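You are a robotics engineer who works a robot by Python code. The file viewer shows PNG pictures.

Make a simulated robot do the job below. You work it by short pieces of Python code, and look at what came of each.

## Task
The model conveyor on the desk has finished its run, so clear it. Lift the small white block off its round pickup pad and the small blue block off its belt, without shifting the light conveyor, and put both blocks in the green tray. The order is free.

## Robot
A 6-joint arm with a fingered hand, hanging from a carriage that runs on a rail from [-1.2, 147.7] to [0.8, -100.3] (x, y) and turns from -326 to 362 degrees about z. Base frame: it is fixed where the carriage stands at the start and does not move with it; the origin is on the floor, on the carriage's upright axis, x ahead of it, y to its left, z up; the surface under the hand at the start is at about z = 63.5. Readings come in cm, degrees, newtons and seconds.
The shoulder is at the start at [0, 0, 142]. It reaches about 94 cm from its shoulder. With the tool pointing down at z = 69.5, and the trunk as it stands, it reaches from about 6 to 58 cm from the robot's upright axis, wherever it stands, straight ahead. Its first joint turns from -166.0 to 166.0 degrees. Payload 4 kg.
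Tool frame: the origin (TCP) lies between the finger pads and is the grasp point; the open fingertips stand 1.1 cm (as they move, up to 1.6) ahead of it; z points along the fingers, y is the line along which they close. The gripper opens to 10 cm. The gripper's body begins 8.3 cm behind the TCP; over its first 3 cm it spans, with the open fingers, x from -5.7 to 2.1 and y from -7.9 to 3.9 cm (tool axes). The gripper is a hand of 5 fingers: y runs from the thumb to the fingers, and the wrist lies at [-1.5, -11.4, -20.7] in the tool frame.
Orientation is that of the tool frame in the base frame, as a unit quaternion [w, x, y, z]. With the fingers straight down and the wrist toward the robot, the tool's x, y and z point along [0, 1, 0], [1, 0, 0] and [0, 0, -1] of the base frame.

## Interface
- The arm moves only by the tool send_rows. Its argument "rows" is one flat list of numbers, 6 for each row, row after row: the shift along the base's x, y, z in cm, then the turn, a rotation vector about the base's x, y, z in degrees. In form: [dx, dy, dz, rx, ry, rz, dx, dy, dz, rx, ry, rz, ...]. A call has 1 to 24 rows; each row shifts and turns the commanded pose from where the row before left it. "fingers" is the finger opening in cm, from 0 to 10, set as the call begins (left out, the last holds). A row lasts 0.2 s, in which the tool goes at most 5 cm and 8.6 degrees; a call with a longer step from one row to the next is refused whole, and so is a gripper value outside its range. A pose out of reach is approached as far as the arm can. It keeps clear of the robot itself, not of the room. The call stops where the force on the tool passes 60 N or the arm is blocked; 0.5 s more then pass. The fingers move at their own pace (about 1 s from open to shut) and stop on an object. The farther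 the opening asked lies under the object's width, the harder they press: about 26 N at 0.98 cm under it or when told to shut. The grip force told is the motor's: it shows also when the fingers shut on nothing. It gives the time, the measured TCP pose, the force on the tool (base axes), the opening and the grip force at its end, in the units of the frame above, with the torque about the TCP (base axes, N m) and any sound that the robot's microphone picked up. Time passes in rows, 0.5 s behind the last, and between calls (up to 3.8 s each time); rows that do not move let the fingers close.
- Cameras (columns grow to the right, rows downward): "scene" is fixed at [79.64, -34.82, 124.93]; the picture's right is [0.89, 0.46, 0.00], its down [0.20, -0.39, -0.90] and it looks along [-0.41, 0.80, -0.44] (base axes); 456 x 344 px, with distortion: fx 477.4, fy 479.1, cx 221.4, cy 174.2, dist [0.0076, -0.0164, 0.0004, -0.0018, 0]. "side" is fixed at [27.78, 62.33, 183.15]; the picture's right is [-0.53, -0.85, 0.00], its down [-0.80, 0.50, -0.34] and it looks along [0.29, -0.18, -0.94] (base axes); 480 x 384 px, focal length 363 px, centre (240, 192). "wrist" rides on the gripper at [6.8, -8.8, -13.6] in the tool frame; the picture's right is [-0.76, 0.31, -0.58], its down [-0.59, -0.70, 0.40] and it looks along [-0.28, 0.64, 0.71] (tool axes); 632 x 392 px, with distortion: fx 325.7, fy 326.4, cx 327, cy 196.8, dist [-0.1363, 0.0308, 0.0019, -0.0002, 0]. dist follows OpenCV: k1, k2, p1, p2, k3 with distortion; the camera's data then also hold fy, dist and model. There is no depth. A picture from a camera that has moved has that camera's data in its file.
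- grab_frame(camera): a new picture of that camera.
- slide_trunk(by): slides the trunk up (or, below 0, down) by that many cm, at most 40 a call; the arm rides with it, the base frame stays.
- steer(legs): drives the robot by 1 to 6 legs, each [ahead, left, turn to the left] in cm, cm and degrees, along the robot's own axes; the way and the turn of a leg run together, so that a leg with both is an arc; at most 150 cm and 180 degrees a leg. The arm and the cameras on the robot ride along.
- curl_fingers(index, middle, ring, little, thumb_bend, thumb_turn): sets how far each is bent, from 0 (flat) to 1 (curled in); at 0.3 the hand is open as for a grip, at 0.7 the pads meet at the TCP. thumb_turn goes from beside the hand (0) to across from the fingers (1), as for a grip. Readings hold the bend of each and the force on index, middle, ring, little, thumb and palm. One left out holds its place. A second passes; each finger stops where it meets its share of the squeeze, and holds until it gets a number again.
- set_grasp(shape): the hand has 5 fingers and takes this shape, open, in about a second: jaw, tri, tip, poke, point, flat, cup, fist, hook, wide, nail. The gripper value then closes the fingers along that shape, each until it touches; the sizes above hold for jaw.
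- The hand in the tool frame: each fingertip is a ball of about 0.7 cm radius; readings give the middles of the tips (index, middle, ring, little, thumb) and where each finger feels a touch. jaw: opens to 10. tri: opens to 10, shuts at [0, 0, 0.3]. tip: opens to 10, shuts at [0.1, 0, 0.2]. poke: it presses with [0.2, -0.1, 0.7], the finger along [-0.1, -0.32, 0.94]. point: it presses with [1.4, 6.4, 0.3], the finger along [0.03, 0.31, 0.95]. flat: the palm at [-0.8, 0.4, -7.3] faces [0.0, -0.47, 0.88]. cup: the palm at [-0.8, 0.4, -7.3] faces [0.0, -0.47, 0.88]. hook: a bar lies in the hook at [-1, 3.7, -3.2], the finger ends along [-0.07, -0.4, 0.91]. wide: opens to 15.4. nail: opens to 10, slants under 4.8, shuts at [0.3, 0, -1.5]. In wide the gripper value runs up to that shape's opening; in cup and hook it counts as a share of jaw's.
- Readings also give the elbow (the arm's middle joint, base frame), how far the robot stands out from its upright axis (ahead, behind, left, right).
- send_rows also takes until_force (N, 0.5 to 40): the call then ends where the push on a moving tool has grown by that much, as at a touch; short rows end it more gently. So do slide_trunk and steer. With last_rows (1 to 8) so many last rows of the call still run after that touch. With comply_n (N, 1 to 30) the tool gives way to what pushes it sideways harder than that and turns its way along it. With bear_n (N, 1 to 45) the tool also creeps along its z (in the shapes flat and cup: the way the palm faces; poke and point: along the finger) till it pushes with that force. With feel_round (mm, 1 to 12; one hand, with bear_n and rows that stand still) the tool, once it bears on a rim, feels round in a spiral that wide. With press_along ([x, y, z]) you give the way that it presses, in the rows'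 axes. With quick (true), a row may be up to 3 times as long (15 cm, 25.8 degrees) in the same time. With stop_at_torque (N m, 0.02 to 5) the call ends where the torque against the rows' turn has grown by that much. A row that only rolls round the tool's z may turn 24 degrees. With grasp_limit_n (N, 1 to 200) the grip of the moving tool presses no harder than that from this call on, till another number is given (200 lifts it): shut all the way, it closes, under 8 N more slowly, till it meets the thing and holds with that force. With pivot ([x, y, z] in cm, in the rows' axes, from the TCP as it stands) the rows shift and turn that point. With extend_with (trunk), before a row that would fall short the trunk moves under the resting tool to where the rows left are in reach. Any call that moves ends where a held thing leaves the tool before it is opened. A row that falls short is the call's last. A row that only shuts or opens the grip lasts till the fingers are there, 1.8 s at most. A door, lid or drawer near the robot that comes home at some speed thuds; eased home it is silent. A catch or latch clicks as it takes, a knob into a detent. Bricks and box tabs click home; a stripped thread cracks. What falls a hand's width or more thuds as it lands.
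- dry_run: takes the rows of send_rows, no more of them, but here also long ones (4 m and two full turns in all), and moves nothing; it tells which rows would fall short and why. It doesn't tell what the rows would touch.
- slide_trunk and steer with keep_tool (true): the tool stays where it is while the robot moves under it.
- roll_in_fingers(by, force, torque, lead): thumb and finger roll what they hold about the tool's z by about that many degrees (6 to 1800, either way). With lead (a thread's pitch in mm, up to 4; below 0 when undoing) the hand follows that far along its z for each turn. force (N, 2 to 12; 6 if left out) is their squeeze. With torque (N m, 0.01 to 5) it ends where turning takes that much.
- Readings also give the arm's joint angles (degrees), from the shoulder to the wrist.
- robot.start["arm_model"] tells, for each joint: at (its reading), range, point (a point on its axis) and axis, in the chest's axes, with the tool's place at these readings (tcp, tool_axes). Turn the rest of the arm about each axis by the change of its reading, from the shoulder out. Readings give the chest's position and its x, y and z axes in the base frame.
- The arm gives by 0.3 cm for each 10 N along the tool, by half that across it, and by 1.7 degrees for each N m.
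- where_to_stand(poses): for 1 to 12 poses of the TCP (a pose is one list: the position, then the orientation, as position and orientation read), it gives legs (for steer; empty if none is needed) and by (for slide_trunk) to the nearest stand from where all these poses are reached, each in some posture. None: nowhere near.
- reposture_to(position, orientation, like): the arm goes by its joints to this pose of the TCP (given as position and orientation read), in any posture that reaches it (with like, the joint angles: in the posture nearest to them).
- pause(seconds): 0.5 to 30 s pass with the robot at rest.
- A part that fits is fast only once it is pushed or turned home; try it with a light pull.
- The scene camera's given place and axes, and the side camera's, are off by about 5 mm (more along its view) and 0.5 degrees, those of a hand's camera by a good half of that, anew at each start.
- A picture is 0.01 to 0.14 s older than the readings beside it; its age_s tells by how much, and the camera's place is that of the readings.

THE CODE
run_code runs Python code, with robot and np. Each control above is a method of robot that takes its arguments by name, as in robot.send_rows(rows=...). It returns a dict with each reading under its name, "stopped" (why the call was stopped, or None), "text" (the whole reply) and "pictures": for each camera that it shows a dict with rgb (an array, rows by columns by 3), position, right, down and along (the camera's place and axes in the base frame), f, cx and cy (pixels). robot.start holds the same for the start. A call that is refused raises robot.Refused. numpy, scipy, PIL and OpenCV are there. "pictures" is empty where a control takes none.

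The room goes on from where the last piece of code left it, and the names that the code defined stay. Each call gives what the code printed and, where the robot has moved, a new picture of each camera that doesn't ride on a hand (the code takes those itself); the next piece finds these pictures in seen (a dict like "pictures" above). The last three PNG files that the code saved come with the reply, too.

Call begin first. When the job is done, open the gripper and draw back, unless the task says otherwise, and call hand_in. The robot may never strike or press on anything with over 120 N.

Request:
begin()

```text
The code runs in /workdir/runs/start0.
time_s: 0.0
position: [49.97, 43.58, 104.67]
orientation: [0.001, 0.707, 0.707, 0.0]
ft_force: [-0.1, -0.5, -0.2]
torque: [-0.01, 0.0, 0.0]
gripper_width: 9.97
gripper_force: 0.0
shape: jaw
bend: [0.3, 0.3, 0.3, 0.3, 0.3, 0.98]
finger forces: [0.0, 0.1, 0.0, 0.0, 0.1, 0.0]
fingertips: [[0.52, 5.46, 0.05], [-1.04, 5.72, 0.44], [-2.71, 5.7, 0.06], [-4.3, 5.23, -2.07], [0.0, -5.83, 0.26]]
joint angles: [-55.2, 49.1, 0.0, 59.1, 81.3, -60.0, -31.0]
elbow: [17.76, 25.15, 120.69]
trunk travel left (down, up): [-53.3, 6.7]
robot x, y, heading: [0.12, 0.26, 0.1]
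stands out: [57.1, 9.9, 52.0, 10.0]
chest position: [-0.01, 0.06, 141.96]
chest axes: [[1.0, 0.0, 0.0], [0.0, 1.0, 0.0], [0.0, 0.0, 1.0]]
at 0 s; pictures: scene, side
```

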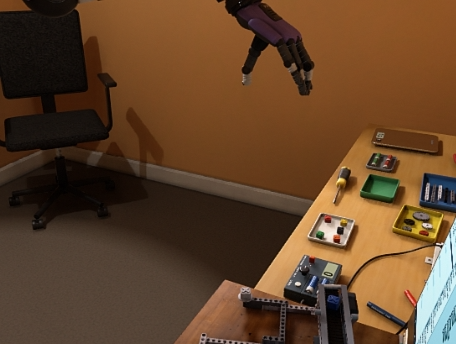

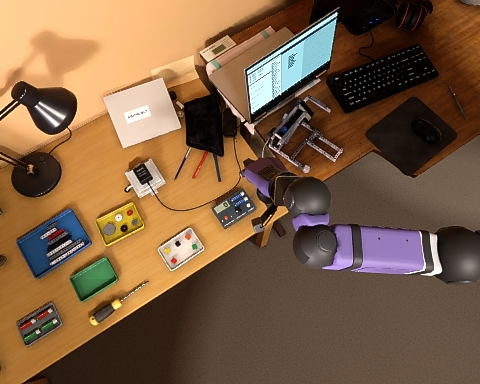

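```python
from PIL import Image
import cv2, json
print(robot.start.keys())
print({k:v for k,v in robot.start.items() if k not in('pictures','text')})
def save(p,name,scale=2,box=None):
    im=Image.fromarray(p['rgb'])
    if box: im=im.crop(box)
    im=im.resize((int(im.width*scale),int(im.height*scale)),Image.LANCZOS); im.save(name)
P=robot.start['pictures']
for k in P: print(k,{a:b for a,b in P[k].items() if a!='rgb'})
save(P['scene'],'scene.png',3)
save(P['side'],'side.png',3)
w=robot.grab_frame(camera='wrist')
print(w.keys()); 
W=w['pictures']['wrist']; print({a:b for a,b in W.items() if a!='rgb'})
save(W,'wrist.png',2)
```

```text
dict_keys(['stopped', 'text', 'time_s', 'position', 'orientation', 'ft_force', 'torque', 'gripper_width', 'gripper_force', 'shape', 'bend', 'finger forces', 'fingertips', 'joint angles', 'elbow', 'trunk travel left (down, up)', 'robot x, y, heading', 'stands out', 'chest position', 'chest axes', 'pictures', 'arm_model'])
{'stopped': None, 'time_s': 0.0, 'position': [49.97, 43.58, 104.67], 'orientation': [0.001, 0.707, 0.707, 0.0], 'ft_force': [-0.1, -0.5, -0.2], 'torque': [-0.01, 0.0, 0.0], 'gripper_width': 9.97, 'gripper_force': 0.0, 'shape': 'jaw', 'bend': [0.3, 0.3, 0.3, 0.3, 0.3, 0.98], 'finger forces': [0.0, 0.1, 0.0, 0.0, 0.1, 0.0], 'fingertips': [[0.52, 5.46, 0.05], [-1.04, 5.72, 0.44], [-2.71, 5.7, 0.06], [-4.3, 5.23, -2.07], [0.0, -5.83, 0.26]], 'joint angles': [-55.2, 49.1, 0.0, 59.1, 81.3, -60.0, -31.0], 'elbow': [17.76, 25.15, 120.69], 'trunk travel left (down, up)': [-53.3, 6.7], 'robot x, y, heading': [0.12, 0.26, 0.1], 'stands out': [57.1, 9.9, 52.0, 10.0], 'chest position': [-0.01, 0.06, 141.96], 'chest axes': [[1.0, 0.0, 0.0], [0.0, 1.0, 0.0], [0.0, 0.0, 1.0]], 'arm_model': {'at': [-55.22, 49.14, 0.0, 59.12, 81.27, -60.01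, -30.96], 'range': [[-164.0, 164.0], [-66.0, 124.0], [0.0, 0.0], [2.0, 147.0], [-84.0, 84.0], [-115.0, 115.0], [-172.0, 172.0]], 'point': [[0.0, 0.0, 10.28], [0.0, 0.0, 0.0], [4.8, 6.92, -7.28], [17.41, 25.07, -21.45], [31.61, 45.51, -17.18], [38.59, 42.03, -16.81], [42.8, 42.04, -22.4]], 'axis': [[0.0, 0.0, -1.0], [0.8213, -0.5704, 0.0], [0.0, 0.0, 0.0], [0.8213, -0.5704, 0.0], [0.1787, 0.2573, -0.9497], [-0.4108, -0.8575, -0.3097], [0.6017, 0.0002, -0.7987]], 'slides': [False, False, False, False, False, False, False], 'tcp': [50.01, 43.54, -37.51], 'tool_axes': [[-0.0001, 1.0, 0.0001], [1.0, 0.0001, -0.0001], [-0.0001, 0.0001, -1.0]]}}
scene {'position': array([ 79.64, -34.82, 124.93]), 'right': array([0.8899, 0.4562, 0.    ]), 'down': array([ 0.1986, -0.3874, -0.9003]), 'along': array([-0.4107,  0.8011, -0.4354]), 'f': 477.4, 'cx': 221.4, 'cy': 174.2, 'fy': 479.1, 'dist': array([ 0.0076, -0.0164,  0.0004, -0.0018,  0.    ]), 'model': 'radial', 'age_s': 0.024}
wrist {'position': array([ 41.11,  50.43, 118.05]), 'right': array([ 0.3081, -0.7571,  0.5759]), 'down': array([-0.7026, -0.5893, -0.3987]), 'along': array([ 0.6413, -0.2818, -0.7136]), 'f': 325.7, 'cx': 327.0, 'cy': 196.8, 'fy': 326.4, 'dist': array([-0.1363,  0.0308,  0.0019, -0.0002,  0.    ]), 'model': 'radial', 'age_s': 0.021}
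side {'position': array([ 27.78,  62.33, 183.15]), 'right': array([-0.5333, -0.846 ,  0.    ]), 'down': array([-0.7955,  0.5014, -0.3403]), 'along': array([ 0.2879, -0.1815, -0.9403]), 'f': 363.3, 'cx': 240.0, 'cy': 192.0, 'age_s': 0.028}
dict_keys(['stopped', 'text', 'taken', 'pictures'])
{'position': array([ 41.11,  50.43, 118.05]), 'right': array([ 0.3081, -0.7571,  0.5759]), 'down': array([-0.7026, -0.5893, -0.3987]), 'along': array([ 0.6413, -0.2818, -0.7136]), 'f': 325.7, 'cx': 327.0, 'cy': 196.8, 'fy': 326.4, 'dist': array([-0.1363,  0.0308,  0.0019, -0.0002,  0.    ]), 'model': 'radial', 'age_s': 0.021}
at 0 s; pictures: scene.png, side.png, wrist.png
```

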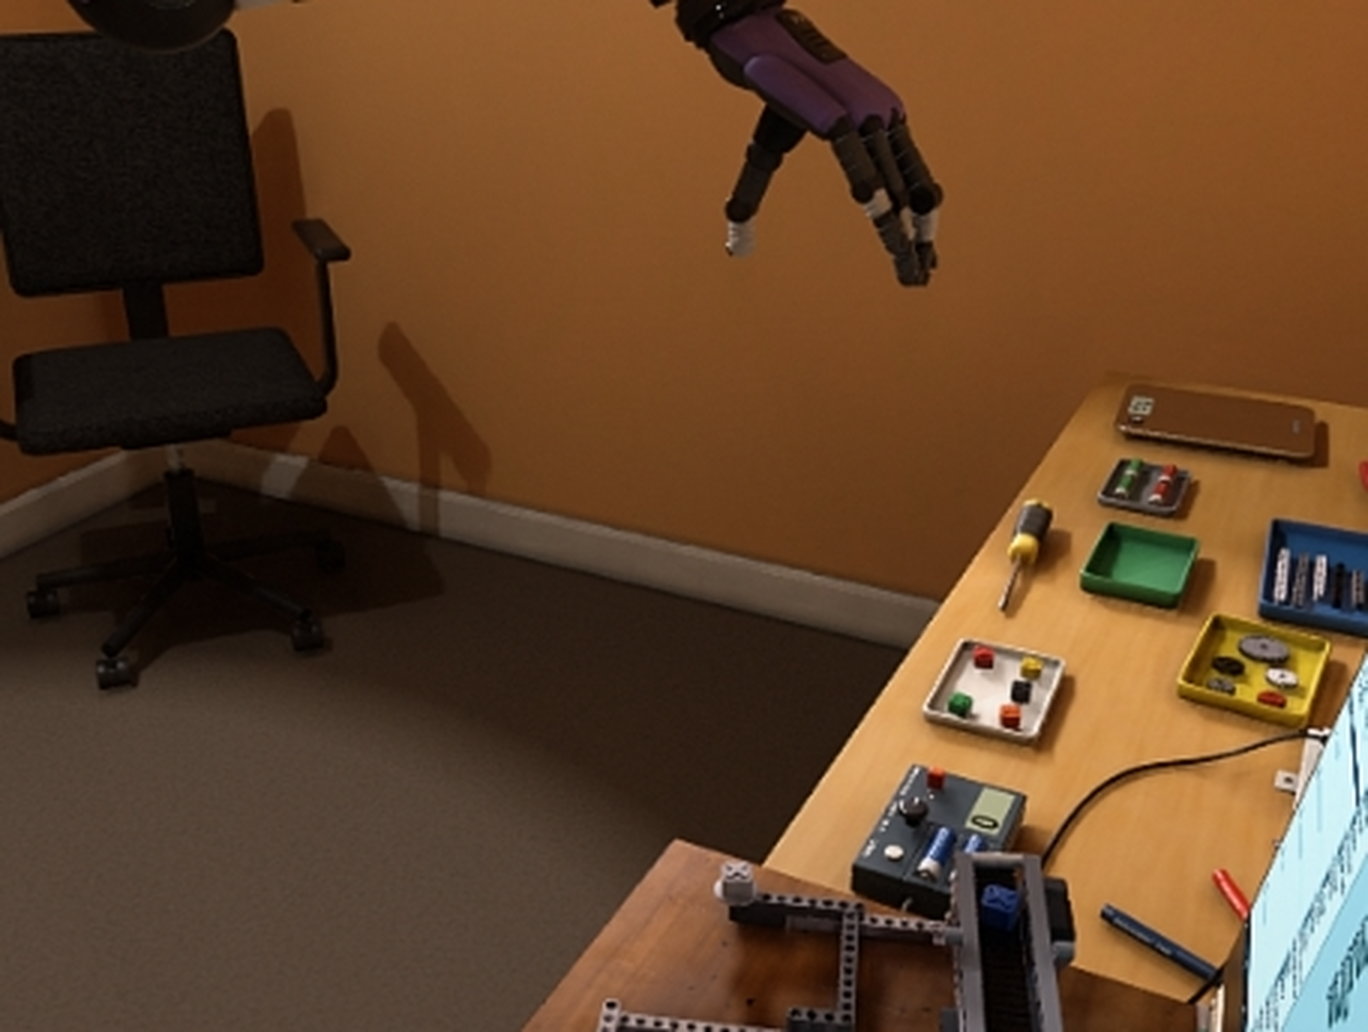

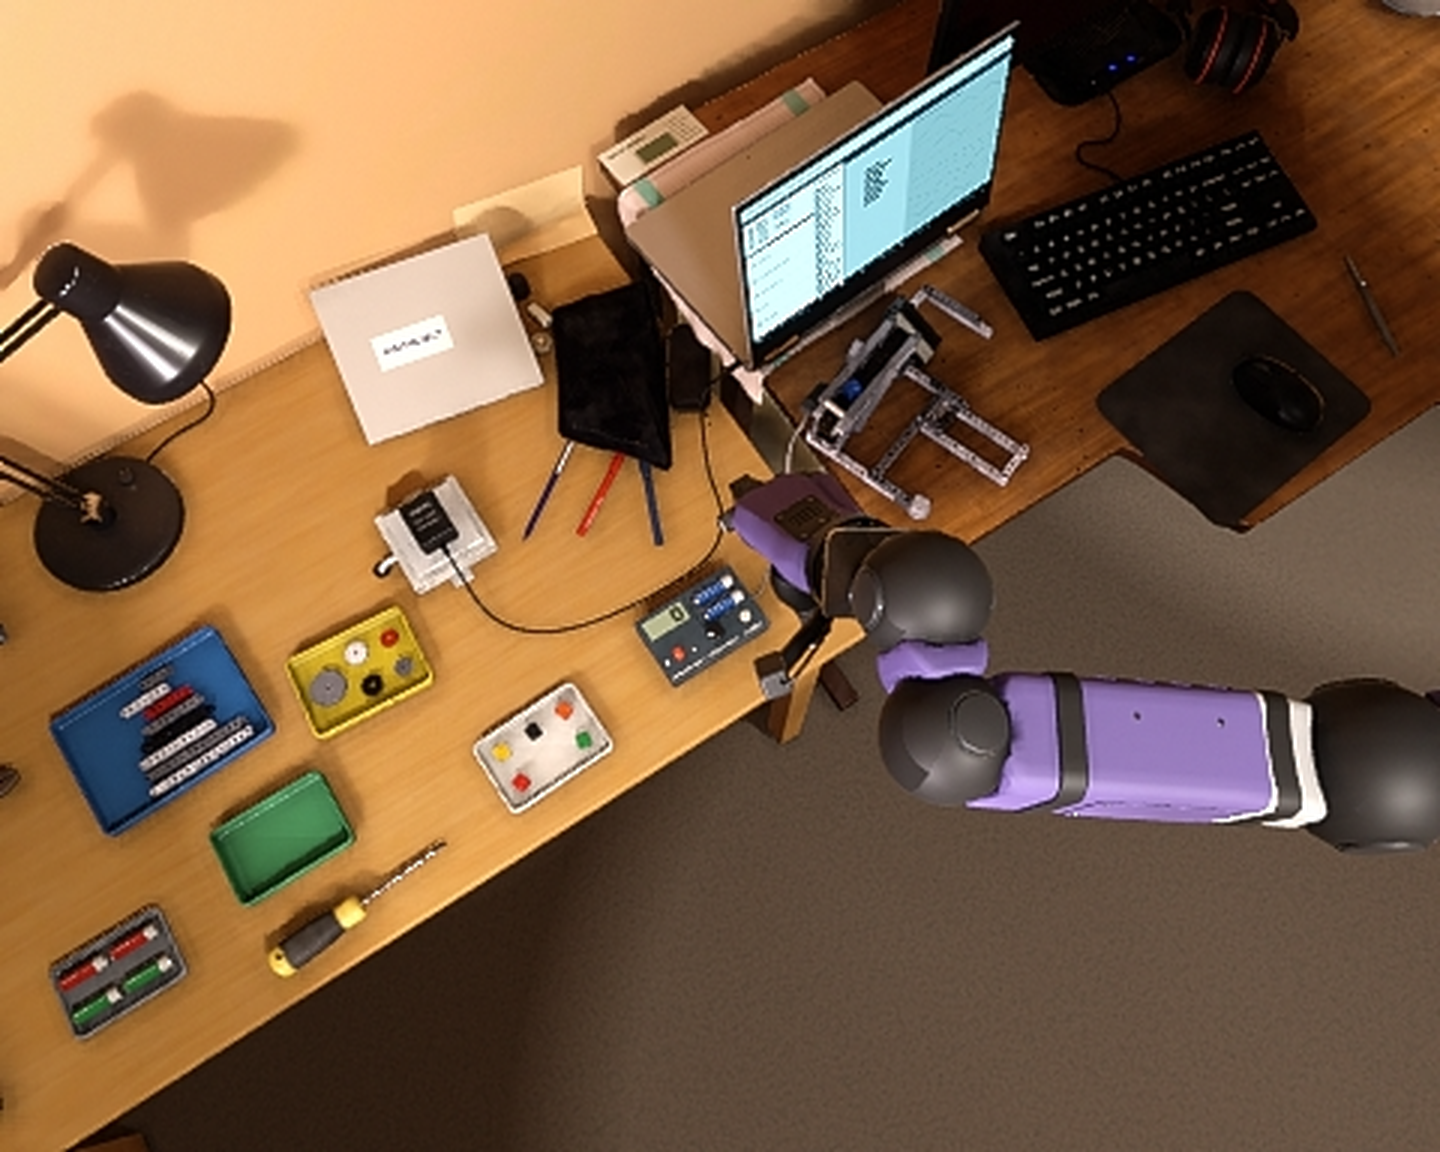

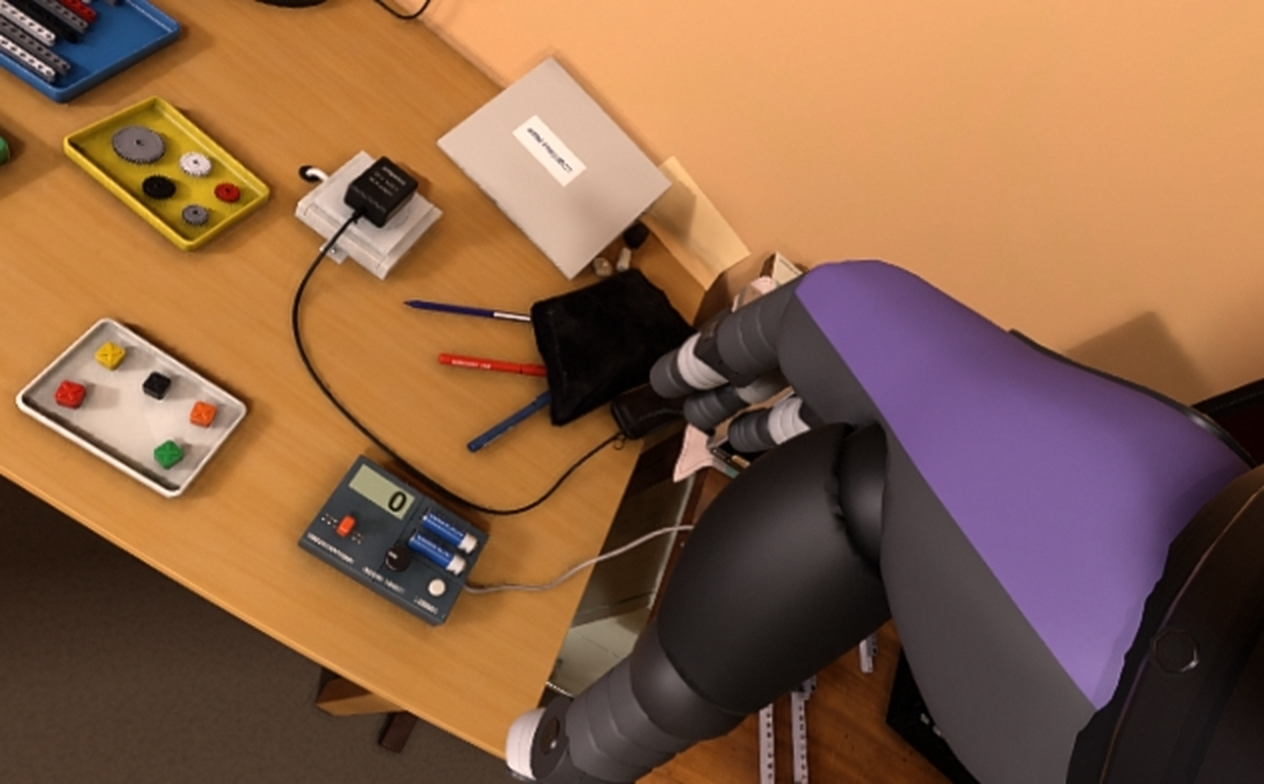

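```python
from scipy.spatial.transform import Rotation as Rot
def K(p): return np.array([[p['f'],0,p['cx']],[0,p.get('fy',p['f']),p['cy']],[0,0,1.]])
def Rm(p): return np.array([p['right'],p['down'],p['along']])
def ray(p,uv):
    d=np.array(p.get('dist',np.zeros(5)),float)
    n=cv2.undistortPointsIter(np.array([[uv]],float),K(p),d,None,None,(3,100,1e-9))[0,0]
    v=Rm(p).T@np.array([n[0],n[1],1]); return np.array(p['position'],float),v/np.linalg.norm(v)
def proj(p,X):
    X=np.atleast_2d(np.array(X,float)); c=(X-p['position'])@Rm(p).T
    uv,_=cv2.projectPoints(c,np.zeros(3),np.zeros(3),K(p),np.array(p.get('dist',np.zeros(5)),float)); return uv[:,0]
def tri(obs):
    A=np.zeros((3,3));b=np.zeros(3);rs=[]
    for p,uv in obs:
        o,v=ray(p,uv);M=np.eye(3)-np.outer(v,v);A+=M;b+=M@o;rs.append((o,M))
    X=np.linalg.solve(A,b); return X.round(2),[round(float(np.linalg.norm(M@(X-o))),2) for o,M in rs]
def onz(p,uv,z):
    o,v=ray(p,uv); return (o+v*(z-o[2])/v[2]).round(2)
S,D=P['scene'],P['side']
for n,a,b in [('white',(737,880),(919,505)),('blue',(1000,900),(851,390)),('tray',(1140,560),(283,838)),('redblk',(984,657),(521,782)),('grnblk',(960,703),(584,740)),('beam end',(610,1005),(1004,483))]:
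    print(n,tri([(S,np.array(a)/3-1/3),(D,np.array(b)/3-1/3)]))
save(S,'scene.png',8,(190,260,380,344))
save(D,'side.png',10,(250,80,360,185))
```

```text
white (array([56.16, 19.3 , 76.  ]), [0.06, 0.06])
blue (array([69.75, 19.21, 80.07]), [0.2, 0.2])
tray (array([64.6 , 95.34, 61.77]), [0.21, 0.21])
redblk (array([56.18, 70.5 , 61.92]), [0.11, 0.11])
grnblk (array([56.5 , 62.28, 62.15]), [0.09, 0.09])
beam end (array([53.81,  9.57, 74.87]), [0.13, 0.13])
at 0 s; pictures: scene.png, side.png
```

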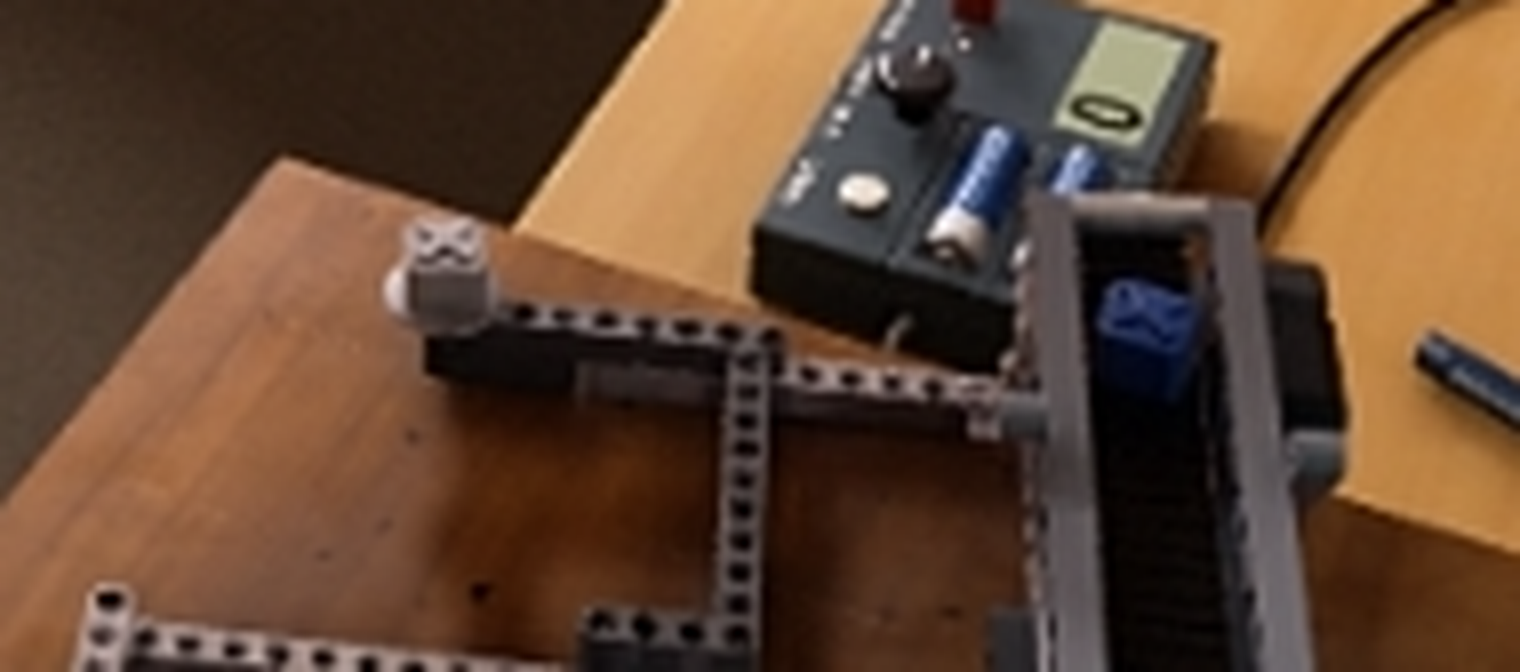

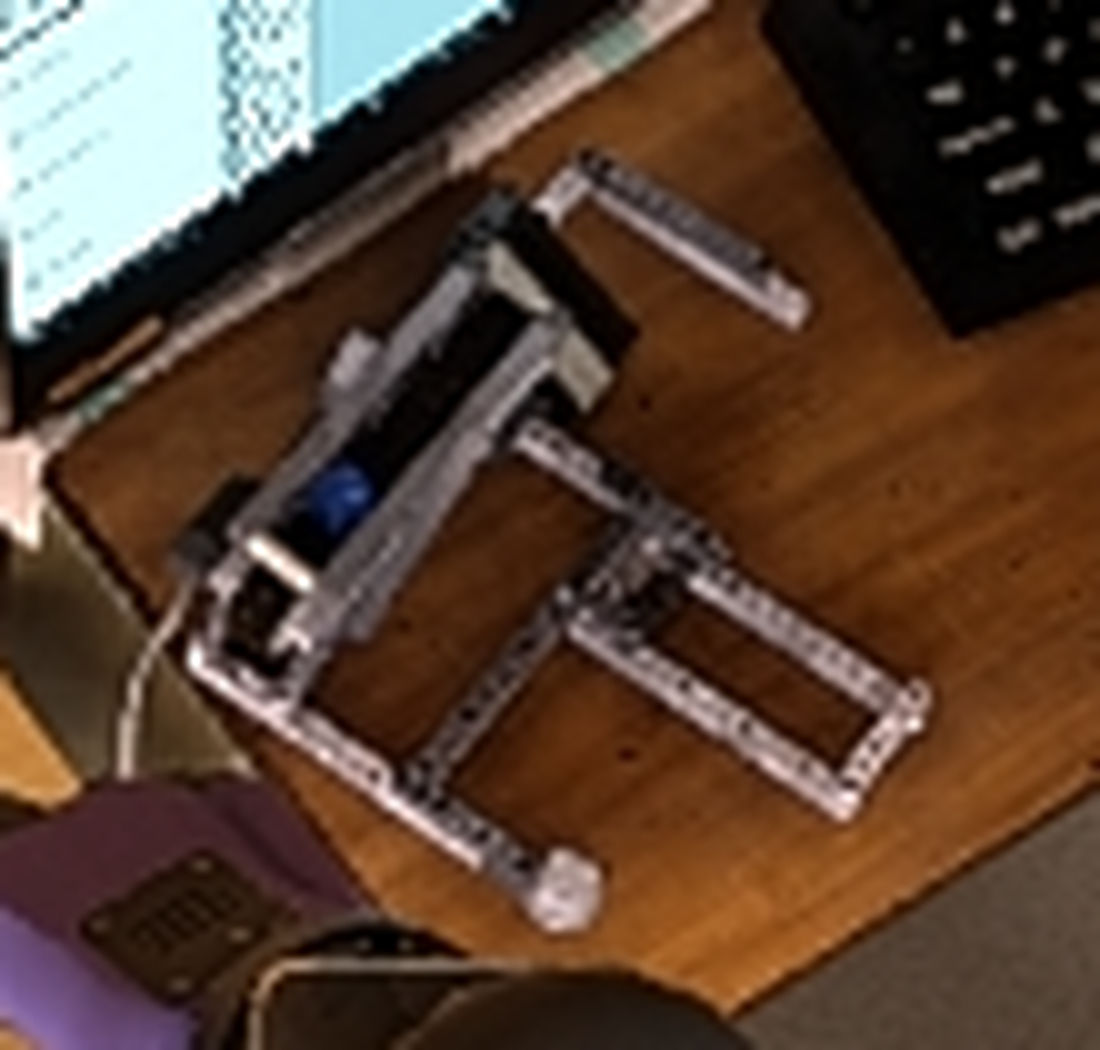

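```python
def sc(u,v): return (190+(u+.5)/8-.5,260+(v+.5)/8-.5)
def sd(u,v): return (250+(u+.5)/10-.5,80+(v+.5)/10-.5)
print('crossbar',tri([(S,sc(1140,205)),(D,sd(280,562))]))
print('white top',tri([(S,sc(445,242)),(D,sd(570,880))]))
print('blue top',tri([(S,sc(1148,305)),(D,sd(350,485))]))
print('beam junction',tri([(S,sc(760,345)),(D,sd(425,780))]))
for z in (80,81,82): print(z,onz(D,sd(280,562),z),onz(D,sd(510,300),z))
for z in (95,100,105): print('screen top',z,onz(D,(738/3,207/3),z),onz(D,(1015/3,35/3),z))
print('screen bl',tri([(S,(1247/3,1000/3)),(D,(753/3,365/3))]))
for sh in ('tip','nail','tri'):
    r=robot.set_grasp(shape=sh); print(sh,r['gripper_width'],r['fingertips'],r['bend'])
    for f in (4,2.5,1.5):
        r=robot.send_rows(rows=[0]*6*3,fingers=f); print(f,r['gripper_width'],r['fingertips'],r['bend'])
```

```text
crossbar (array([68.84, 22.08, 80.21]), [0.22, 0.22])
white top (array([56.07, 19.31, 76.58]), [0.03, 0.03])
blue top (array([69.78, 18.83, 80.72]), [0.18, 0.18])
beam junction (array([61.97, 20.74, 75.25]), [0.1, 0.1])
80 [69.14 22.05 80.  ] [73.14 10.19 80.  ]
81 [68.74 22.44 81.  ] [72.7  10.69 81.  ]
82 [68.34 22.84 82.  ] [72.26 11.2  82.  ]
screen top 95 [86.37 23.31 95.  ] [ 89.31 -13.02  95.  ]
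screen top 100 [ 83.05  25.52 100.  ] [ 85.82  -8.75 100.  ]
screen top 105 [ 79.72  27.74 105.  ] [ 82.33  -4.47 105.  ]
screen bl (array([80.85, 24.44, 74.21]), [0.03, 0.03])
tip 9.96 [[0.1, 5.51, 0.01], [-0.91, -1.11, -3.07], [-2.39, -1.61, -3.5], [-3.46, -1.35, -4.21], [0.0, -5.83, 0.26]] [0.3, 0.9, 0.9, 0.91, 0.29, 0.98]
4 3.89 [[0.12, 2.66, 0.38], [-0.89, -1.19, -3.22], [-2.39, -1.63, -4.04], [-3.4, -1.51, -4.78], [-0.07, -2.86, 0.35]] [0.54, 0.91, 0.94, 0.96, 0.55, 1.0]
2.5 2.33 [[-0.04, 2.0, 0.37], [-0.89, -1.19, -3.22], [-2.32, -1.67, -4.07], [-3.4, -1.53, -4.9], [-0.07, -2.1, 0.25]] [0.58, 0.91, 0.94, 0.96, 0.6, 1.0]
1.5 1.41 [[0.04, 1.37, 0.37], [-0.88, -1.16, -3.26], [-2.41, -1.72, -4.12], [-3.28, -1.57, -4.8], [0.04, -1.48, 0.33]] [0.64, 0.91, 0.94, 0.96, 0.64, 1.0]
nail 9.74 [[0.07, 5.48, 0.04], [-0.82, -1.22, -3.22], [-2.41, -1.72, -4.12], [-3.28, -1.57, -4.8], [0.05, -5.6, 0.3]] [0.31, 0.91, 0.94, 0.96, 0.31, 0.99]
4 3.98 [[0.15, 2.66, -1.41], [-0.89, -1.06, -3.28], [-2.41, -1.72, -4.12], [-3.26, -1.5, -4.93], [0.13, -2.71, -1.38]] [0.65, 0.91, 0.93, 0.95, 0.44, 1.0]
2.5 2.44 [[0.28, 1.99, -1.41], [-0.87, -1.24, -3.19], [-2.32, -1.7, -4.04], [-3.26, -1.61, -4.9], [0.2, -1.97, -1.44]] [0.71, 0.91, 0.94, 0.96, 0.48, 1.0]
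1.5 1.55 [[0.29, 1.4, -1.53], [-0.89, -1.18, -3.28], [-2.22, -1.64, -4.09], [-3.26, -1.61, -4.9], [0.35, -1.57, -1.55]] [0.74, 0.91, 0.94, 0.96, 0.48, 1.0]
tri 9.82 [[0.85, 5.29, 0.07], [-0.89, 5.41, 0.46], [-2.22, -1.64, -4.09], [-3.26, -1.61, -4.9], [0.05, -5.56, 0.47]] [0.33, 0.32, 0.94, 0.96, 0.28, 0.99]
4 3.9 [[0.92, 2.75, 0.41], [-0.92, 2.72, 0.36], [-2.27, -1.67, -4.04], [-3.43, -1.45, -4.92], [-0.06, -2.73, 0.29]] [0.55, 0.54, 0.94, 0.96, 0.55, 1.0]
2.5 2.63 [[0.87, 1.91, 0.42], [-0.93, 1.9, 0.38], [-2.27, -1.67, -4.04], [-3.3, -1.58, -4.82], [-0.01, -2.04, 0.2]] [0.61, 0.61, 0.93, 0.96, 0.6, 1.0]
1.5 1.42 [[0.89, 1.53, 0.41], [-0.95, 1.5, 0.41], [-2.27, -1.67, -4.04], [-3.35, -1.45, -4.9], [0.01, -1.5, 0.24]] [0.63, 0.64, 0.94, 0.96, 0.64, 1.0]
at 17 s; pictures: scene, side
```

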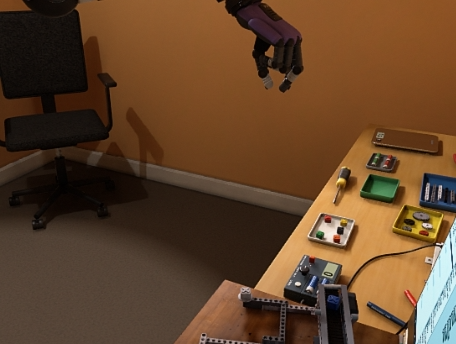

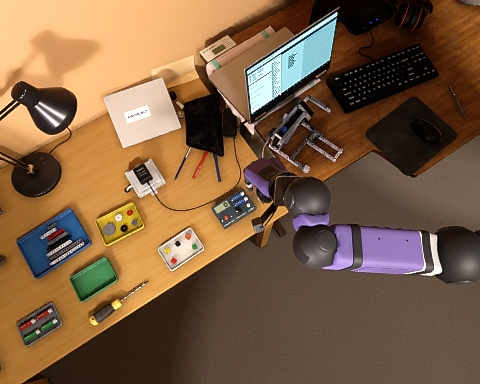

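```python
def Ryaw(yaw):
    a=np.radians(yaw); y=np.array([np.cos(a),np.sin(a),0]); z=np.array([0,0,-1.]); x=np.cross(y,z)
    return Rot.from_matrix(np.array([x,y,z]).T)
def q_of(R): x,y,z,w=R.as_quat(); return [float(w),float(x),float(y),float(z)]
def R_of(q): return Rot.from_quat([q[1],q[2],q[3],q[0]])
def pose(p,R): return [float(v) for v in p]+q_of(R)
st=robot.set_grasp(shape='tip')
for name,ps in [('blue',[pose((69.8,19,80),Ryaw(-70)),pose((69.8,19,92),Ryaw(-70))]),
  ('blue110',[pose((69.8,19,80),Ryaw(110)),pose((69.8,19,92),Ryaw(110))]),
  ('white',[pose((56,19.3,76),Ryaw(-70)),pose((56,19.3,90),Ryaw(-70))]),
  ('white20',[pose((56,19.3,76),Ryaw(20)),pose((56,19.3,90),Ryaw(20))]),
  ('tray',[pose((64.6,95.3,61),Ryaw(-70)),pose((64.6,95.3,75),Ryaw(-70))]),
  ('tray0',[pose((64.6,95.3,61),Ryaw(0)),pose((64.6,95.3,75),Ryaw(0))])]:
    try:
        r=robot.where_to_stand(poses=ps); print(name,r['text'])
    except robot.Refused as e: print(name,'refused',e)
```

```text
blue legs: [[-0.3, 36.89, 0.0]]
by: -30.0
blue110 legs: None
by: None
white legs: [[-0.37, 45.78, 0.0]]
by: -20.0
white20 legs: []
by: -20.0
tray legs: None
by: None
tray0 legs: [[-0.67, 82.98, 0.0]]
by: -50.0
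at 18 s; pictures: scene, side
```

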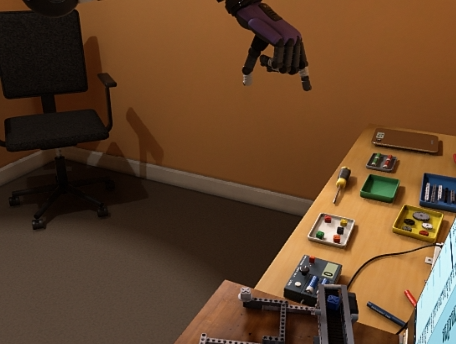

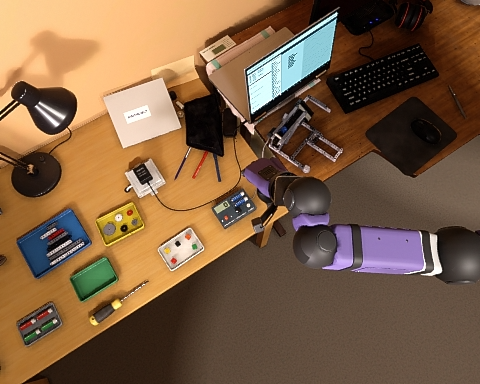

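```python
from scipy.optimize import least_squares
AM=robot.start['arm_model']
at=np.array(AM['at']);pts=np.array(AM['point']);axs=np.array(AM['axis']);rng=np.array(AM['range'])
J=[0,1,3,4,5,6]
def fk(q):
    R=np.eye(3);t=np.zeros(3);P_=[]
    for i in J:
        a=axs[i]/np.linalg.norm(axs[i]); Ri=Rot.from_rotvec(a*np.radians(q[i]-at[i])).as_matrix()
        P_.append(R@pts[i]+t)
        t=t+R@(pts[i]-Ri@pts[i]); R=R@Ri
    return R@np.array(AM['tcp'])+t,R@np.array(AM['tool_axes']).T,P_
def ik(p,R,chest,q0=None,head=0):
    q0=np.array(at if q0 is None else q0,float)
    H=Rot.from_euler('z',head,degrees=True).as_matrix()
    def f(x):
        q=q0.copy();q[J]=x;pp,RR,_=fk(q)
        return np.r_[H@pp+chest-p,30*Rot.from_matrix(H@RR@R.as_matrix().T).as_rotvec()]
    s=least_squares(f,np.clip(q0[J],rng[J,0]+.1,rng[J,1]-.1),bounds=(rng[J,0],rng[J,1]))
    q=q0.copy();q[J]=s.x;return q.round(1),round(float(np.linalg.norm(s.fun)),2)
print(np.array(AM['tool_axes']))
for cy in (25,37,50,60):
  for cz in (125,115,105):
    print(cy,cz,ik(np.array([69.8,19,80]),Ryaw(-70),np.array([0,cy,cz])),ik(np.array([69.8,19,95]),Ryaw(-70),np.array([0,cy,cz])))
print('chair',onz(S,(60,130),47),onz(S,(105,215),3),onz(S,(40,225),3),onz(S,(105,80),68))
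```

```text
[[-1.e-04  1.e+00  1.e-04]
 [ 1.e+00  1.e-04 -1.e-04]
 [-1.e-04  1.e-04 -1.e+00]]
25 125 (array([ -9.2,  67.6,   0. ,   3.1,  54.9, -44.9,  30.1]), 1.68) (array([-10.3,  80.9,   0. ,   2. ,  71.2, -51.2,  11.5]), 0.11)
25 115 (array([-10. ,  76.5,   0. ,   2. ,  65.6, -49.5,  18.1]), 0.3) (array([-10.6,  89.7,   0. ,   2. ,  81.3, -53.1,  -1.5]), 0.63)
25 105 (array([-10.5,  85.3,   0. ,   2. ,  76.4, -52.4,   4.9]), 0.23) (array([ -9.7,  97.8,   0. ,   2. ,  84. , -54.3,  -9.2]), 3.01)
37 125 (array([  1.9,  66.8,   0. ,   5.3,  48.4, -42.9,  24.9]), 1.33) (array([  0.4,  75.5,   0. ,  14.8,  70. , -53.1,  -0.5]), 0.0)
37 115 (array([  0.8,  72.5,   0. ,  11.5,  62.3, -50.5,   8.8]), 0.0) (array([  0.3,  88.8,   0. ,   4.2,  73.7, -54. ,  -4.9]), 0.0)
37 105 (array([  0.2,  80.9,   0. ,  12.6,  74.2, -54.1,  -5.5]), 0.0) (array([  0.1,  98.4,   0. ,   2. ,  80.1, -55.1, -14. ]), 1.49)
50 125 (array([ 14.2,  66. ,   0. ,   7.9,  38.7, -40.6,  20.9]), 2.84) (array([ 12.9,  80.6,   0. ,   3.1,  49.6, -48.9,   9.1]), 0.67)
50 115 (array([ 13.3,  75.6,   0. ,   4.9,  46. , -46.5,  13.1]), 1.06) (array([ 12.4,  89.6,   0. ,   2. ,  57.5, -53.4,  -0.6]), 0.85)
50 105 (array([ 12.6,  85.4,   0. ,   2. ,  53.3, -51.2,   4.6]), 0.6) (array([ 12.1,  97.8,   0. ,   2. ,  64.9, -56.5, -10.4]), 2.23)
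60 125 (array([ 23.1,  65.7,   0. ,   9.7,  30.5, -38.3,  18.8]), 5.41) (array([ 22. ,  79.1,   0. ,   6.3,  39.3, -47.8,   9.2]), 2.92)
60 115 (array([ 22.3,  74.5,   0. ,   7.7,  36.3, -45. ,  12.5]), 3.42) (array([ 21.5,  88.6,   0. ,   3.3,  44.9, -52.4,   2.5]), 2.86)
60 105 (array([ 21.7,  83.8,   0. ,   4.9,  42.2, -50.3,   5.8]), 2.74) (array([ 21.2,  97.1,   0. ,   2. ,  50.1, -56.3,  -4.5]), 3.96)
chair [-81.57 116.19  47.  ] [-65.74 121.69   3.  ] [-87.39 100.14   3.  ] [-67.04 133.87  68.  ]
at 18 s; pictures: none, as the robot has not moved
```

```python
def brief(r):
    print({k:r.get(k) for k in ('stopped','position','orientation','ft_force','gripper_width','gripper_force','finger forces','joint angles','chest position')}, r.get('sound',''))
r=robot.steer(legs=[[0,36.5,0]],keep_tool=True); brief(r)
r=robot.slide_trunk(by=-12,keep_tool=True); brief(r)
print(r['text'])
for p,yaw in [((55,36,98),-20),((58,32,95),-50),((62,28,93),-70)]:
    for cz in (130,122,115):
        print(p,yaw,cz,ik(np.array(p),Ryaw(yaw),np.array([0,37,cz])))
```

```text
{'stopped': None, 'position': [50.03, 43.53, 104.26], 'orientation': [0.001, 0.707, 0.707, 0.0], 'ft_force': [-0.7, 0.2, 0.1], 'gripper_width': 9.92, 'gripper_force': 0.0, 'finger forces': [0.1, 0.1, 0.0, 0.0, 0.0, 0.0], 'joint angles': [-54.4, 47.6, 0.0, 62.4, 83.5, -60.5, -34.5], 'chest position': [0.01, 1.29, 142.04]} 
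{'stopped': None, 'position': [50.12, 43.6, 104.26], 'orientation': [0.001, 0.707, 0.707, 0.0], 'ft_force': [-0.2, -1.1, 0.4], 'gripper_width': 9.92, 'gripper_force': 0.0, 'finger forces': [0.0, 0.0, 0.0, 0.0, 0.0, 0.0], 'joint angles': [-54.3, 47.7, 0.0, 62.1, 82.9, -60.5, -33.9], 'chest position': [0.01, 1.28, 142.04]} 
time_s: 19.7
position: [50.12, 43.6, 104.26]
orientation: [0.001, 0.707, 0.707, 0.0]
ft_force: [-0.2, -1.1, 0.4]
torque: [-0.02, -0.01, 0.01]
gripper_width: 9.92
gripper_force: 0.0
shape: tip
bend: [0.3, 0.91, 0.94, 0.96, 0.28, 0.98]
finger forces: [0.0, 0.0, 0.0, 0.0, 0.0, 0.0]
fingertips: [[0.04, 5.49, 0.01], [-0.87, -1.22, -3.16], [-2.27, -1.67, -4.04], [-3.35, -1.45, -4.9], [0.07, -5.77, 0.26]]
joint angles: [-54.3, 47.7, 0.0, 62.1, 82.9, -60.5, -33.9]
elbow: [17.27, 25.71, 119.8]
out of reach, approached as far as the arm can: row 1
trunk travel left (down, up): [-53.0, 7.0]
robot x, y, heading: [-0.1, 1.42, -0.2]
stands out: [56.6, 9.9, 50.7, 10.0]
chest position: [0.01, 1.28, 142.04]
chest axes: [[1.0, 0.0, 0.0], [0.0, 1.0, 0.0], [0.0, 0.0, 1.0]]
(55, 36, 98) -20 130 (array([ -9.7,  28.4,   0. , 101.9,  84. , -74.1, -61.7]), 6.72)
(55, 36, 98) -20 122 (array([ -8.3,  32.7,   0. , 104.4,  84. , -75.9, -64.3]), 11.3)
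(55, 36, 98) -20 115 (array([ -7.1,  38.4,   0. , 103.8,  84. , -77.5, -66.2]), 15.04)
(58, 32, 95) -50 130 (array([ -9.5,  37.2,   0. ,  78.7,  84. , -59.3, -34.1]), 7.04)
(58, 32, 95) -50 122 (array([ -8.2,  42.5,   0. ,  79.6,  84. , -59.9, -38.5]), 11.43)
(58, 32, 95) -50 115 (array([-10.3,  90.9,   0. ,   2. ,  84. , -59.1, -23.3]), 11.04)
(62, 28, 93) -70 130 (array([ -8.4,  62. ,   0. ,  29.1,  84. , -53.7,  -5.8]), 3.65)
(62, 28, 93) -70 122 (array([ -8.9,  80.3,   0. ,   5.3,  84. , -53.4,  -2.3]), 5.11)
(62, 28, 93) -70 115 (array([ -7.7,  87.7,   0. ,   2. ,  84. , -54.8,  -6.1]), 5.59)
at 20 s; pictures: scene, side
```

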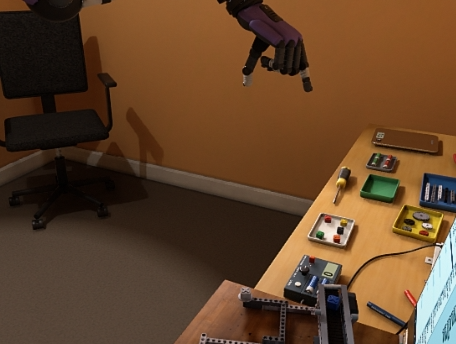

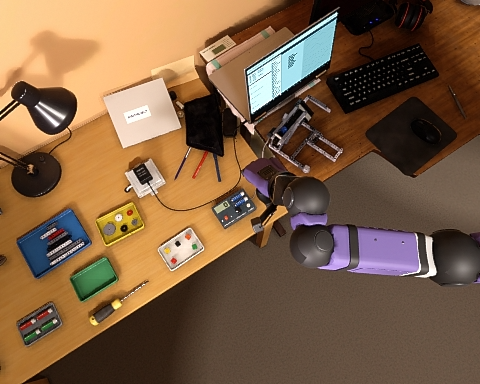

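```python
def margin(q): return float(np.min(np.minimum(q[J]-rng[J,0],rng[J,1]-q[J])))
seed=np.array([0,50,0,50,60,-55,-10.])
def table(p,R,cys,czs):
    print('pose',p)
    print('      '+' '.join('%6d'%c for c in cys))
    for cz in czs:
        row=[]
        for cy in cys:
            q,e=ik(np.array(p,float),R,np.array([0,cy,cz]),seed)
            row.append('%6.0f'%margin(q) if e<0.05 else ' (%3.1f)'%min(e,9.9))
        print('%5d '%cz+' '.join(row))
cys=[0,10,20,30,40,50,60];czs=[148,142,135,128,121,114,107]
table((56,19.3,76),Ryaw(-70),cys,czs)
table((56,19.3,88),Ryaw(-70),cys,czs)
table((56,19.3,76),Ryaw(20),cys,czs)
table((56,19.3,88),Ryaw(20),cys,czs)
table((69.8,19,80),Ryaw(-70),cys,czs)
table((69.8,19,88),Ryaw(-70),cys,czs)
```

```text
pose (56, 19.3, 76)
           0     10     20     30     40     50     60
  148  (8.4)  (5.7)  (3.9)  (3.1)  (3.5)  (5.1)  (8.1)
  142  (5.5)  (2.7)  (0.7)     17      9  (1.6)  (4.5)
  135  (2.8)     10     14     19     29     37  (0.9)
  128  (0.8)  (0.4)  (1.0)      2     14     29     38
  121  (0.2)  (3.5)  (5.3)  (3.9)  (0.8)     13     33
  114  (2.7)  (5.3)  (7.4)  (8.2)  (5.0)  (1.0)     18
  107  (6.3)  (8.0)  (9.0)  (9.4)  (8.9)  (4.7)      3
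pose (56, 19.3, 88)
           0     10     20     30     40     50     60
  148  (3.2)  (0.2)     17     22     32     33  (1.3)
  142  (1.3)      4      1      7     18     33     32
  135      4  (2.8)  (4.2)  (2.6)      2     17     36
  128  (1.6)  (4.7)  (7.0)  (7.0)  (3.9)      1     22
  121  (5.3)  (7.1)  (8.5)  (9.2)  (7.9)  (3.7)      7
  114  (8.7)  (9.9)  (9.9)  (9.9)  (9.3)  (6.7)  (1.4)
  107  (9.9)  (9.9)  (9.9)  (9.9)  (9.4)  (7.3)  (3.0)
pose (56, 19.3, 76)
           0     10     20     30     40     50     60
  148     17     32     29  (0.9)  (3.7)  (7.4)  (9.9)
  142     51     56     54     44  (0.3)  (4.2)  (8.8)
  135     63     62     52     41     38  (0.9)  (5.7)
  128     51     50     37     26     23     29  (3.2)
  121     39     30     12  (5.0)      6     14  (1.4)
  114  (0.1)  (0.1)  (0.1)  (0.6)  (2.0)  (4.7)  (0.2)
  107     18     14      8      3      0  (1.5)  (5.9)
pose (56, 19.3, 88)
           0     10     20     30     40     50     60
  148     65     63     53     43     39  (1.3)  (6.1)
  142     54     53     42     31     28     27  (3.9)
  135     42     40     20     12     11     18  (1.8)
  128     33  (1.4)  (1.3)  (1.8)  (3.2)  (5.8)  (0.5)
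  121     21     16     10      5      1  (2.2)  (6.7)
  114     11      7      2  (0.6)  (1.7)  (1.8)  (4.4)
  107      2  (0.8)  (2.4)  (3.7)  (4.3)  (3.6)  (3.3)
pose (69.8, 19, 80)
           0     10     20     30     40     50     60
  148  (9.9)  (9.9)  (9.9)  (9.8)  (9.9)  (9.9)  (9.9)
  142  (9.9)  (9.2)  (7.6)  (6.9)  (7.4)  (9.0)  (9.9)
  135  (9.3)  (6.7)  (4.9)  (4.2)  (4.5)  (6.0)  (8.7)
  128  (7.5)  (4.8)  (2.9)  (2.0)  (2.2)  (3.6)  (6.3)
  121  (6.3)  (3.5)  (1.6)  (0.6)  (0.7)  (2.0)  (4.5)
  114  (5.8)  (2.9)  (0.9)      7      9  (0.9)  (3.3)
  107  (5.8)  (2.9)  (0.8)      8     11  (0.6)  (2.8)
pose (69.8, 19, 88)
           0     10     20     30     40     50     60
  148  (9.9)  (8.4)  (6.8)  (6.1)  (6.5)  (8.1)  (9.9)
  142  (9.0)  (6.4)  (4.6)  (3.8)  (4.1)  (5.6)  (8.3)
  135  (7.3)  (4.6)  (2.7)  (1.8)  (2.0)  (3.4)  (6.0)
  128  (6.2)  (3.4)  (1.4)  (0.5)  (0.5)  (1.8)  (4.2)
  121  (5.7)  (2.9)  (0.9)      8     10  (0.9)  (3.2)
  114  (5.8)  (2.9)  (0.9)      7     11  (0.6)  (2.8)
  107  (6.5)  (3.8)  (1.5)  (0.3)  (0.1)  (0.9)  (2.9)
at 20 s; pictures: none, as the robot has not moved
```

```python
last=r
def state():
    global last
    last=robot.pause(seconds=0.5); return last
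def mkrows(p,R,step=3,astep=6,frm=None):
    s=frm or last
    p0=np.array(s['position']);R0=R_of(s['orientation'])
    d=np.array(p,float)-p0; rv=np.degrees((R*R0.inv()).as_rotvec()) if R is not None else np.zeros(3)
    n=int(max(1,np.ceil(np.linalg.norm(d)/step),np.ceil(np.linalg.norm(rv)/astep)))
    return [list(map(float,np.r_[d,rv]/n))]*n
def goto(p,R=None,step=3,astep=6,check=True,**kw):
    global last
    rows=mkrows(p,R,step,astep)
    while rows:
        ch,rows=rows[:24],rows[24:]
        last=robot.send_rows(rows=sum(ch,[]),**kw)
        if last['stopped'] or 'out of reach' in last['text']:
            print('!!',last['text']); break
    return last
def dry(p,R=None):
    print(robot.dry_run(rows=sum(mkrows(p,R,5,8),[]))['text'])
shots={}
def shot(name,scale=2,box=None,cam='wrist'):
    p=robot.grab_frame(camera=cam)['pictures'][cam]; p['state']={k:v for k,v in last.items() if k!='pictures'}; shots[name]=p; save(p,name+'.png',scale,box); return p
r=robot.steer(legs=[[0,9,0]]); last=r
dry((53,26,92),Ryaw(10))
goto((53,26,92),Ryaw(10)); brief(last)
a=shot('a')
print(proj(a,[(56.1,19.3,76.5),(69.8,19,80.7)]))
```

```text
every row is in reach
fingertips at the last pose, as now bent (base frame): [[58.3, 27.0, 92.1], [51.9, 24.9, 95.3], [51.6, 23.5, 96.2], [52.0, 22.5, 97.0], [47.2, 25.0, 91.8]]
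{'stopped': None, 'position': [52.63, 26.32, 92.04], 'orientation': [-0.002, 0.642, 0.766, 0.0], 'ft_force': [-0.3, 0.2, -0.3], 'gripper_width': 9.92, 'gripper_force': 0.1, 'finger forces': [0.1, 0.0, 0.0, 0.0, 0.0, 0.1], 'joint angles': [-19.3, 12.3, 0.0, 95.3, 16.4, -70.4, -8.0], 'chest position': [-0.13, 10.4, 142.01]} 
[[300.06868767 321.39708471]
 [377.27495406 221.0548039 ]]
at 23 s; pictures: scene, side, a.png
```

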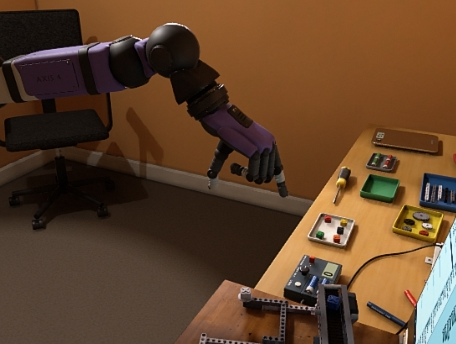

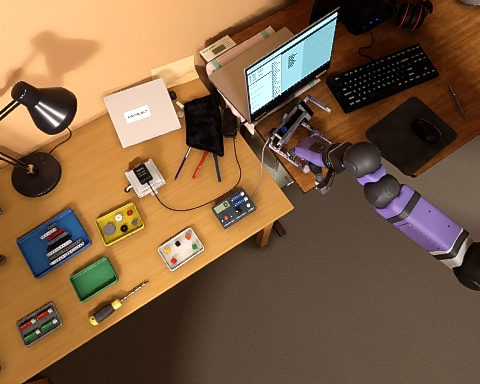

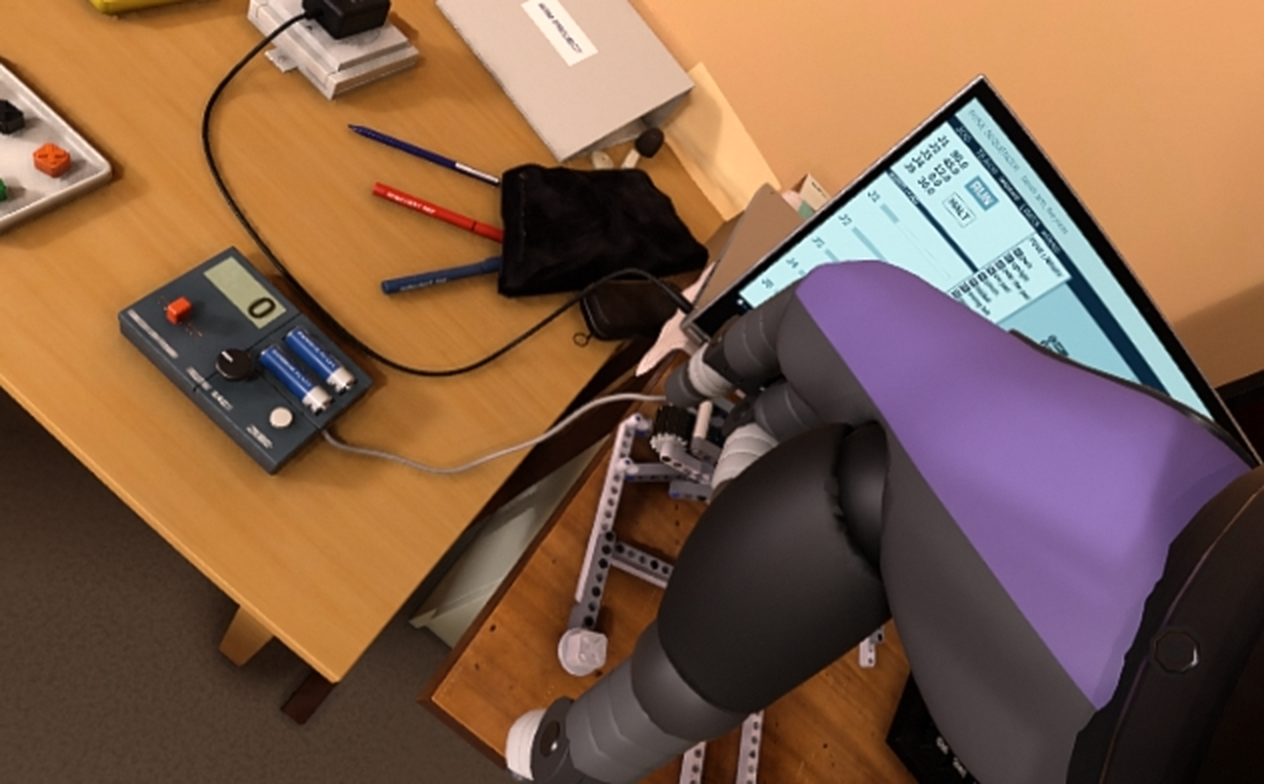

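```python
goto((55,17,85),Ryaw(20)); brief(last)
b=shot('b')
print(proj(b,[(56.1,19.3,76.5),(69.8,19,80.7)]))
goto((58,11,89),Ryaw(20)); brief(last)
c=shot('c')
print(proj(c,[(56.1,19.3,76.5),(69.8,19,80.7)]))
```

```text
{'stopped': None, 'position': [54.91, 17.05, 85.06], 'orientation': [0.001, 0.573, 0.819, -0.002], 'ft_force': [0.6, 0.9, -0.3], 'gripper_width': 9.92, 'gripper_force': 0.0, 'finger forces': [0.1, 0.0, 0.0, 0.0, 0.0, 0.0], 'joint angles': [2.6, 13.8, 0.0, 81.0, -25.1, -57.4, 3.0], 'chest position': [-0.02, 10.3, 141.9]} 
[[249.71597121 252.88615085]
 [373.01109737 159.1616745 ]]
{'stopped': None, 'position': [58.13, 10.8, 88.96], 'orientation': [-0.001, 0.575, 0.818, 0.001], 'ft_force': [-0.4, -0.3, 0.5], 'gripper_width': 9.92, 'gripper_force': 0.0, 'finger forces': [0.0, 0.0, 0.0, 0.1, 0.0, 0.0], 'joint angles': [11.8, 21.0, 0.0, 77.6, -39.5, -60.1, 9.5], 'chest position': [-0.03, 10.29, 141.9]} 
[[153.86931727 228.16670786]
 [291.7578371  140.43777799]]
at 26 s; pictures: scene, side, b.png, c.png
```

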